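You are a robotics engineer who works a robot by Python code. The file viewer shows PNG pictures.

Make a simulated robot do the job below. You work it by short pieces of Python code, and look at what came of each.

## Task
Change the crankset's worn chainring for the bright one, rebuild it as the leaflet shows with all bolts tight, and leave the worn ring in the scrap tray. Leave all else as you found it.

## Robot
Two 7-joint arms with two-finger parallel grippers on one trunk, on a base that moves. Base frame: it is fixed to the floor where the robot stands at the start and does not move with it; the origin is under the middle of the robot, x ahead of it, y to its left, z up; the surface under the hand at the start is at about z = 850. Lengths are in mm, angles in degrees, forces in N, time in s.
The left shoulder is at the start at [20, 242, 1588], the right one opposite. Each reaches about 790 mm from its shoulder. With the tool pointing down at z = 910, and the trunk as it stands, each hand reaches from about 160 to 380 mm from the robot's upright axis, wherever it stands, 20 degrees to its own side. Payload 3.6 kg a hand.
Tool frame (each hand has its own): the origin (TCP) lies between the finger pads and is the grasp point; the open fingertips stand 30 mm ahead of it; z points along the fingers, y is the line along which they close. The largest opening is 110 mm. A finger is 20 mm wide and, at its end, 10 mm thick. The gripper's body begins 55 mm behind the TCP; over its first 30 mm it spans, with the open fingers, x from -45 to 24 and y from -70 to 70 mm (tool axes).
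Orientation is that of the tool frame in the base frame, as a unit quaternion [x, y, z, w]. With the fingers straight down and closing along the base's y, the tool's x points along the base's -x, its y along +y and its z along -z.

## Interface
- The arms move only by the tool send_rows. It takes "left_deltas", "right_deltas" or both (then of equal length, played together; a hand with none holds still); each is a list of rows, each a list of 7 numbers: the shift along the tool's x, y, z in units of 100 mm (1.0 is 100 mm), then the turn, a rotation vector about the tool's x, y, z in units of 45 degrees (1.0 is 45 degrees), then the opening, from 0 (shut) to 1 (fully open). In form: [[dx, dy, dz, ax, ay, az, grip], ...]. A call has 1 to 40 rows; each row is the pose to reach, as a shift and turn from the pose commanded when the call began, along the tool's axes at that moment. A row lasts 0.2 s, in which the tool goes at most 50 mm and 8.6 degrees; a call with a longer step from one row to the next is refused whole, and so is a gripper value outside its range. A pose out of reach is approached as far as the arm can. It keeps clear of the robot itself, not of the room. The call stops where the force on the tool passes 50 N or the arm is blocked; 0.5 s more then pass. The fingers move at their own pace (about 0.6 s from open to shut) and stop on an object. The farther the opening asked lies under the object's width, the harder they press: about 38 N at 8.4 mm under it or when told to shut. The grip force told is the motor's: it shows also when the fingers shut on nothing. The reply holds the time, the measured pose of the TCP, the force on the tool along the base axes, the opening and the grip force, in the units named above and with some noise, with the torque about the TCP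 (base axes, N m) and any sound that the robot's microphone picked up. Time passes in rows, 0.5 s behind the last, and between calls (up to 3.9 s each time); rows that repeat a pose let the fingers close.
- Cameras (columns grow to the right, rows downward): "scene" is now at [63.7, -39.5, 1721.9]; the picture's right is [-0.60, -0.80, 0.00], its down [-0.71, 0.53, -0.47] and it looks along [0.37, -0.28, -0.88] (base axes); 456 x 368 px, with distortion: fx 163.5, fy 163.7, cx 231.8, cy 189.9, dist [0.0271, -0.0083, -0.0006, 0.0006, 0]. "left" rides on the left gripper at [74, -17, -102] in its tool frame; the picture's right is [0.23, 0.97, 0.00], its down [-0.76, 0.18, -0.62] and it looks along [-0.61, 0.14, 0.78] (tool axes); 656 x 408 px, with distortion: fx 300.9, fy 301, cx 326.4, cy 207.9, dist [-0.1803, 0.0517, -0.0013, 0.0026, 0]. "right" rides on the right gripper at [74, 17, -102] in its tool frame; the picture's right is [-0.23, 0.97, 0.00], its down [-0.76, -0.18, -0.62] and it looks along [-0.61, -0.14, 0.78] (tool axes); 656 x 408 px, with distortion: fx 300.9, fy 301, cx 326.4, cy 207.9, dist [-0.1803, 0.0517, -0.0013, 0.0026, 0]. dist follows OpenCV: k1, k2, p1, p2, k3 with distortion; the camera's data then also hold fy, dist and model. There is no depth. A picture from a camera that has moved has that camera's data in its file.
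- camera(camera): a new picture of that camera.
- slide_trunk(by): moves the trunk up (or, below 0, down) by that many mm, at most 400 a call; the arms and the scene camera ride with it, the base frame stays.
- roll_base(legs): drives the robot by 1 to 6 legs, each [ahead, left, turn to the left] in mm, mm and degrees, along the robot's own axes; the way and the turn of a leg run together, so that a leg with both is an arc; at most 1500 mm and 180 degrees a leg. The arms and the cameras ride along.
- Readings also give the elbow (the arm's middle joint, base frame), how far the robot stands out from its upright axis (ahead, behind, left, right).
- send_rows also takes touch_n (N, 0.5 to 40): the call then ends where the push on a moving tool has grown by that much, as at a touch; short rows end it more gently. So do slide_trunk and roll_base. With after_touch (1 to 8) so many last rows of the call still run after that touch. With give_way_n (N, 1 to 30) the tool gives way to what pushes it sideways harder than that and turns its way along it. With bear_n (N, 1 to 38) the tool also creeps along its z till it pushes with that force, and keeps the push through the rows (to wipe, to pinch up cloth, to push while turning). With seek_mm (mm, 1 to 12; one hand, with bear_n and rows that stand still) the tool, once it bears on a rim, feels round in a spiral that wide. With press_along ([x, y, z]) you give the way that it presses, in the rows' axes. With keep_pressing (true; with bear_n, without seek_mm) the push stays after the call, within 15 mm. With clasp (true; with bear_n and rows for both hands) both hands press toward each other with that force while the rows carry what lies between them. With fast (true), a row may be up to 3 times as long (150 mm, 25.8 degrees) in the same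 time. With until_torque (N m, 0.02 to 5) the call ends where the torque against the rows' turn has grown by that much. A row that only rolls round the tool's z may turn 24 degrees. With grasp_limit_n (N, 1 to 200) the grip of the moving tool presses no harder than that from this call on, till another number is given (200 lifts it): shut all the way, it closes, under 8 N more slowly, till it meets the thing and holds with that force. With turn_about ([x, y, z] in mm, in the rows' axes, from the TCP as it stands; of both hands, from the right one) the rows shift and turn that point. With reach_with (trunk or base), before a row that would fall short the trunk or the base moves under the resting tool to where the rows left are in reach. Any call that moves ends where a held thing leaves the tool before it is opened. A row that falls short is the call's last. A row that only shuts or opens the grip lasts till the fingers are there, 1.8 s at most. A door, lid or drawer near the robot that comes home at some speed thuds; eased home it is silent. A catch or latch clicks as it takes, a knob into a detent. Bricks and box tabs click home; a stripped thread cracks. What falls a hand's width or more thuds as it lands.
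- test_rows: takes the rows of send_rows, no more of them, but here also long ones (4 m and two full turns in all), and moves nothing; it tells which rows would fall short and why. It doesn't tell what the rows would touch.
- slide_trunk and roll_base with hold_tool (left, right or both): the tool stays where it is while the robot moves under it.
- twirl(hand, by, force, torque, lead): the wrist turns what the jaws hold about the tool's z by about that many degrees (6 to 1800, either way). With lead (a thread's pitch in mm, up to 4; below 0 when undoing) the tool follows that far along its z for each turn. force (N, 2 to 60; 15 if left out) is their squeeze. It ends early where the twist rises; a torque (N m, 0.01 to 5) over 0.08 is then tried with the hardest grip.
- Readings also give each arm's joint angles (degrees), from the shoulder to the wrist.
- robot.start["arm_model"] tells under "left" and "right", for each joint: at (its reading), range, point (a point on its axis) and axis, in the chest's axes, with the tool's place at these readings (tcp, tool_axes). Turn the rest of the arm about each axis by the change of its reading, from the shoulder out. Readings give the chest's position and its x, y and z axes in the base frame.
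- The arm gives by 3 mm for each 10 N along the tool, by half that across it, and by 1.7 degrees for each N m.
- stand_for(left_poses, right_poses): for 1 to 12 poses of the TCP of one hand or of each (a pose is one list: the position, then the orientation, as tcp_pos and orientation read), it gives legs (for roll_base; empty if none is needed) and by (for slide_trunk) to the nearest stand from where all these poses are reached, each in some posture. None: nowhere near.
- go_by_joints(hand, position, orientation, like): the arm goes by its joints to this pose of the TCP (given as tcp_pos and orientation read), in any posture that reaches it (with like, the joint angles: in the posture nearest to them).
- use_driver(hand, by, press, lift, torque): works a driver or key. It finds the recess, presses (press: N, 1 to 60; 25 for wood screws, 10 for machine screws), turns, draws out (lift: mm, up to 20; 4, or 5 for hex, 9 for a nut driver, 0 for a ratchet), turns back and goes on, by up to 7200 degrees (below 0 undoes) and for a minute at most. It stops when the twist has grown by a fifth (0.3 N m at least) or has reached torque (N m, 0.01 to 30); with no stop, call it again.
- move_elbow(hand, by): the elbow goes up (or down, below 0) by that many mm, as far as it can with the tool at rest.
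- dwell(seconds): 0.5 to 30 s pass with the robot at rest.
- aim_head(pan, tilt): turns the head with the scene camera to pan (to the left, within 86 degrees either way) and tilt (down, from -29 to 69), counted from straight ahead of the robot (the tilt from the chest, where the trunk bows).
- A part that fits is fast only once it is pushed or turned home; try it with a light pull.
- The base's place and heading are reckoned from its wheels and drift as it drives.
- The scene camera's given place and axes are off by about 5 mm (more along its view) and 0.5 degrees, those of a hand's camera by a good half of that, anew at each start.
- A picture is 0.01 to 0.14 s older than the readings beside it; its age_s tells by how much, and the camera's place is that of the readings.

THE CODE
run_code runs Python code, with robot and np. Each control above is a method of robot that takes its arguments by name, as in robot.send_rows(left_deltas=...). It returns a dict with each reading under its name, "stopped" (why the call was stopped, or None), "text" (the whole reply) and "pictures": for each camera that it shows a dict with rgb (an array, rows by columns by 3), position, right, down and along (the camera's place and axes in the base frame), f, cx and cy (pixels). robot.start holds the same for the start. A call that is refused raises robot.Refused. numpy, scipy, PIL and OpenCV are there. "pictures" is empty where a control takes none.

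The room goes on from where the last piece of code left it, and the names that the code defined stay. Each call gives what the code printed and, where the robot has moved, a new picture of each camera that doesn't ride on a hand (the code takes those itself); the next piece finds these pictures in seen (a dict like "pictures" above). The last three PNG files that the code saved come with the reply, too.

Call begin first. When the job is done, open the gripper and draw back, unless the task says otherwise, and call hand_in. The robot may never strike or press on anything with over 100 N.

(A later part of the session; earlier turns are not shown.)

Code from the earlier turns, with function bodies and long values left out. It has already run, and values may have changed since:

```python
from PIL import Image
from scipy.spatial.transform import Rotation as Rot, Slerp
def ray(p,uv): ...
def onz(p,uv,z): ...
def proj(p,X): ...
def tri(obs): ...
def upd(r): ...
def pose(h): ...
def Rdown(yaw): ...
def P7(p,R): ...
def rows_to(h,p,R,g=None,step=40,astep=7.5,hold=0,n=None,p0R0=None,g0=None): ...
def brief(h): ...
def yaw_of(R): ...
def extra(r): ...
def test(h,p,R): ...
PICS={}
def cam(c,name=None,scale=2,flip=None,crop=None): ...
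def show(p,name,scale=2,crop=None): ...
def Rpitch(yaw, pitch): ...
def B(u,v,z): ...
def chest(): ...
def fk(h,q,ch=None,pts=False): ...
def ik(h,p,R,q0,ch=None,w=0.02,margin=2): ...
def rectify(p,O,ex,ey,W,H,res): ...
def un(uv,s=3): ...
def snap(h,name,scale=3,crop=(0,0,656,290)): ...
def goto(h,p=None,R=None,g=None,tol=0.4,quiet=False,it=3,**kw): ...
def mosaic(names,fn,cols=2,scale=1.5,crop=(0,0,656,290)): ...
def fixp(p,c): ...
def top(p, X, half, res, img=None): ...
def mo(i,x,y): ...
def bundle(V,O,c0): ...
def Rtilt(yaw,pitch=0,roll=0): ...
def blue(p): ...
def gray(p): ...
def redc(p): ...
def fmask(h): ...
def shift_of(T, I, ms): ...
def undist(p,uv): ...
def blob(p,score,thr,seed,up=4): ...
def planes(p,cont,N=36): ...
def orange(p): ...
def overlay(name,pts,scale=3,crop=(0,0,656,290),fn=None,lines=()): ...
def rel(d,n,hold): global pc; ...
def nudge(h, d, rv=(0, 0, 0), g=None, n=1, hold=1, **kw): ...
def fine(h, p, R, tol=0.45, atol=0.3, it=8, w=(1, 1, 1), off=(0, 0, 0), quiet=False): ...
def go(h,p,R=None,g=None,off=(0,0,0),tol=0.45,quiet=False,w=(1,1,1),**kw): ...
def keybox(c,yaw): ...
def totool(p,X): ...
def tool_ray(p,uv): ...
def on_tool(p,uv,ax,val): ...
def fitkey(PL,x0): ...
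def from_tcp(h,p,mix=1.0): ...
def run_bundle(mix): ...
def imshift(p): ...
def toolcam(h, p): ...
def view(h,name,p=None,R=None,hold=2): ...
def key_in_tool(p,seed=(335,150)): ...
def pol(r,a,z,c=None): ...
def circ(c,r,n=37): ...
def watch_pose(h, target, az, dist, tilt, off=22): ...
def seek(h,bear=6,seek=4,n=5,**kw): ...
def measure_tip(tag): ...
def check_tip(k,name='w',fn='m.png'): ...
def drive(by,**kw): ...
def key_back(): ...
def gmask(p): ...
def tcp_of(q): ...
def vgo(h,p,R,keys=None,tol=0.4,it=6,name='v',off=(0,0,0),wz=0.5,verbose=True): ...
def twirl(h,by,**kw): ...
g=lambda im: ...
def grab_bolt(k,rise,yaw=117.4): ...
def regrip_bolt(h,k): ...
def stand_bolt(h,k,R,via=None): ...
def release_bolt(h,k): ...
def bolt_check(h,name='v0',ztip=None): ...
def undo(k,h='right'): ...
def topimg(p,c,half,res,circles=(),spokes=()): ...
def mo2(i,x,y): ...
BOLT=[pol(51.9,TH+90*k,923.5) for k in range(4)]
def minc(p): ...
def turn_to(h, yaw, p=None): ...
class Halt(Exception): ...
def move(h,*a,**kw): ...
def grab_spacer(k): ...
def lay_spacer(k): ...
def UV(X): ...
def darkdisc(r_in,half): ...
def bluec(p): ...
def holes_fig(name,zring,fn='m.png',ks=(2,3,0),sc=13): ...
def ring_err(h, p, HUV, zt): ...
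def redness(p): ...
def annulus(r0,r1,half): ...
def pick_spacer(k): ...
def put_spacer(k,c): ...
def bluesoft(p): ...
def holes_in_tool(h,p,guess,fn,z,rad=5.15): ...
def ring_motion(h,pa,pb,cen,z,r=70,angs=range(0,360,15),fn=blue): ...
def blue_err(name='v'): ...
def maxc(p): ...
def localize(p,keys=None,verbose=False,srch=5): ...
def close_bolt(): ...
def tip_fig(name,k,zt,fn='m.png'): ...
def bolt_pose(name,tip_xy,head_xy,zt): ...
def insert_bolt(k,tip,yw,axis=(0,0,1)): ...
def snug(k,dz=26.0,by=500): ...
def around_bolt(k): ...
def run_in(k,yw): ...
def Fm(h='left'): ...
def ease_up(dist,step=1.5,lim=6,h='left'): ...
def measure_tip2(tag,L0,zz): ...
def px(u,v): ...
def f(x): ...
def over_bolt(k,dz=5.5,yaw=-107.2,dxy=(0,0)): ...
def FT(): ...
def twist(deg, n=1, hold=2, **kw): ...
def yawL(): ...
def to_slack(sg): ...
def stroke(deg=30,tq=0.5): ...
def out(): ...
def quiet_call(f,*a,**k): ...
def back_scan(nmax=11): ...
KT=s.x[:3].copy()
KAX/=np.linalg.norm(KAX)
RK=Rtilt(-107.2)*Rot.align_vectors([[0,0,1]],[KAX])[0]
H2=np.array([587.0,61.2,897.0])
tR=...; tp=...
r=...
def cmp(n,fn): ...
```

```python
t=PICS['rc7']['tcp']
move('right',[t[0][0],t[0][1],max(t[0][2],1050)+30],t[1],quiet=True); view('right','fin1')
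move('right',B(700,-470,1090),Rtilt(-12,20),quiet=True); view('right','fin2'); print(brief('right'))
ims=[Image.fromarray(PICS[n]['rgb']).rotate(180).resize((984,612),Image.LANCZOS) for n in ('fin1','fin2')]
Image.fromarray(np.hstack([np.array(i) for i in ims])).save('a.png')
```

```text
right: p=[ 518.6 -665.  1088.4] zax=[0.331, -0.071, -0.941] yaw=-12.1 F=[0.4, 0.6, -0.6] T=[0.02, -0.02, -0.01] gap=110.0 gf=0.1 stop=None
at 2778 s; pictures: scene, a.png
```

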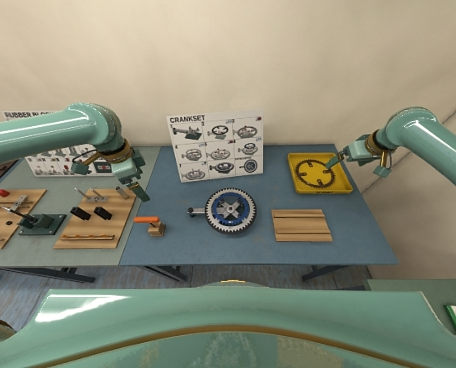

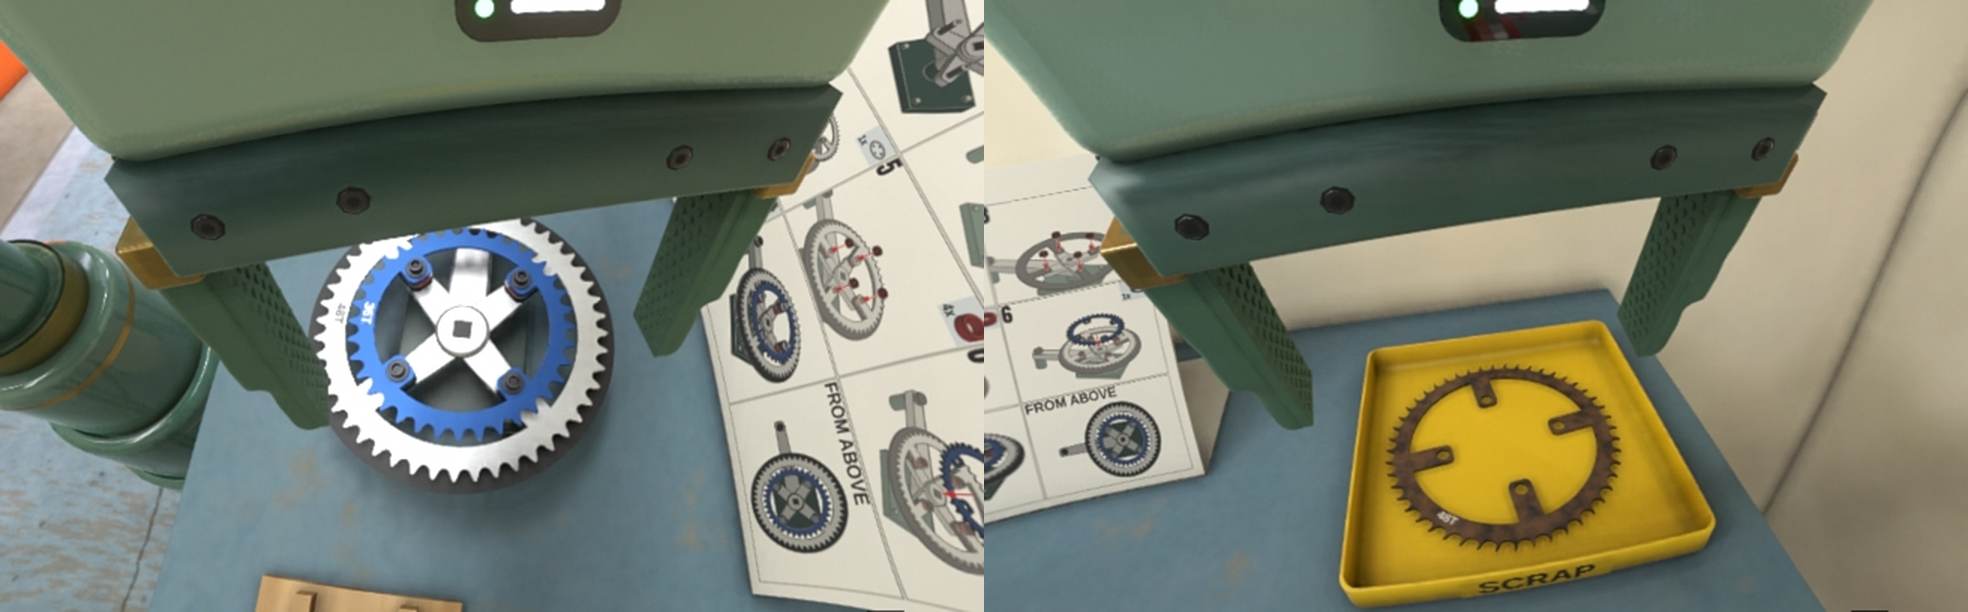

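```python
move('right',B(500,-380,1130),Rtilt(0),g=1,quiet=True); print(brief('right'))
move('left',B(500,300,1130),Rtilt(-50),g=1,quiet=True); print(brief('left'))
r=upd(robot.dwell(seconds=2))
p=robot.camera(camera='scene')['pictures']['scene']
a=Image.fromarray(p['rgb']).crop((0,90,420,290)).resize((1680,800),Image.LANCZOS); a.save('a.png')
```

```text
right: p=[ 361.1 -512.  1130.7] zax=[0.002, -0.002, -1.0] yaw=-0.1 F=[-0.3, 0.2, 0.1] T=[-0.05, -0.05, 0.02] gap=110.0 gf=0.0 stop=None
left: p=[ 566.5  127.5 1132.5] zax=[-0.003, -0.001, -1.0] yaw=-49.6 F=[-0.2, 0.6, -0.1] T=[-0.01, 0.03, 0.01] gap=110.2 gf=0.1 stop=None
at 2783 s; pictures: scene, a.png
```

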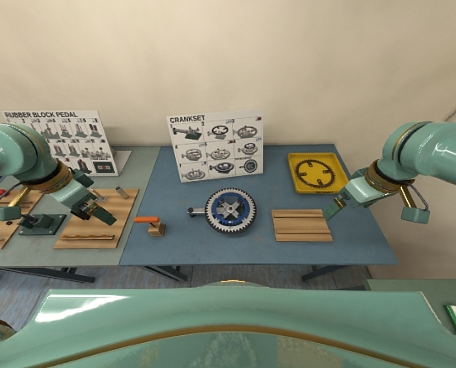

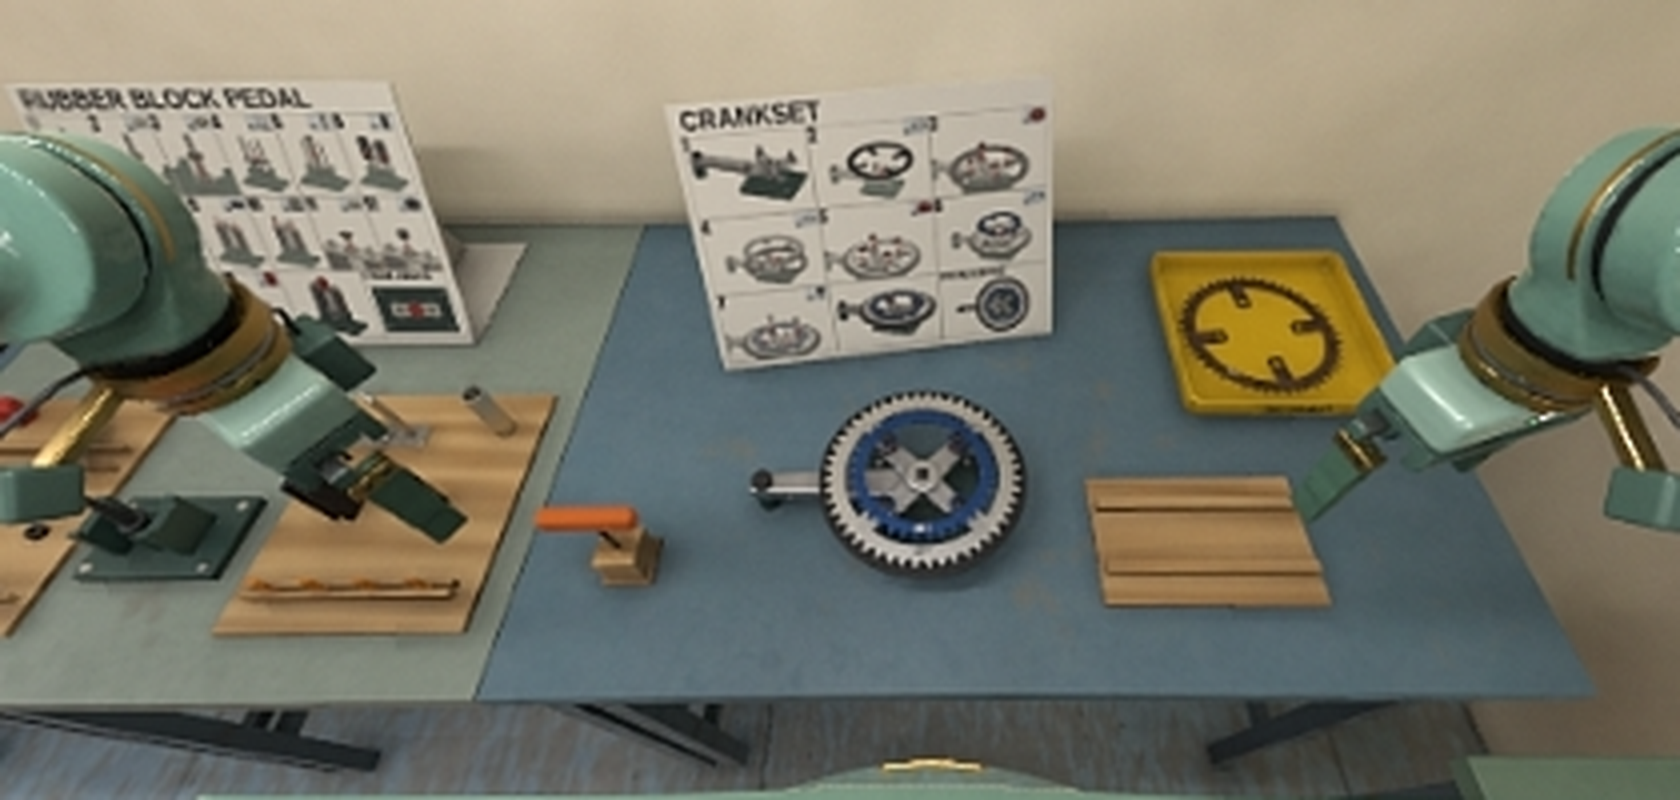

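Request:
hand_in()

```text
Handed in.
```

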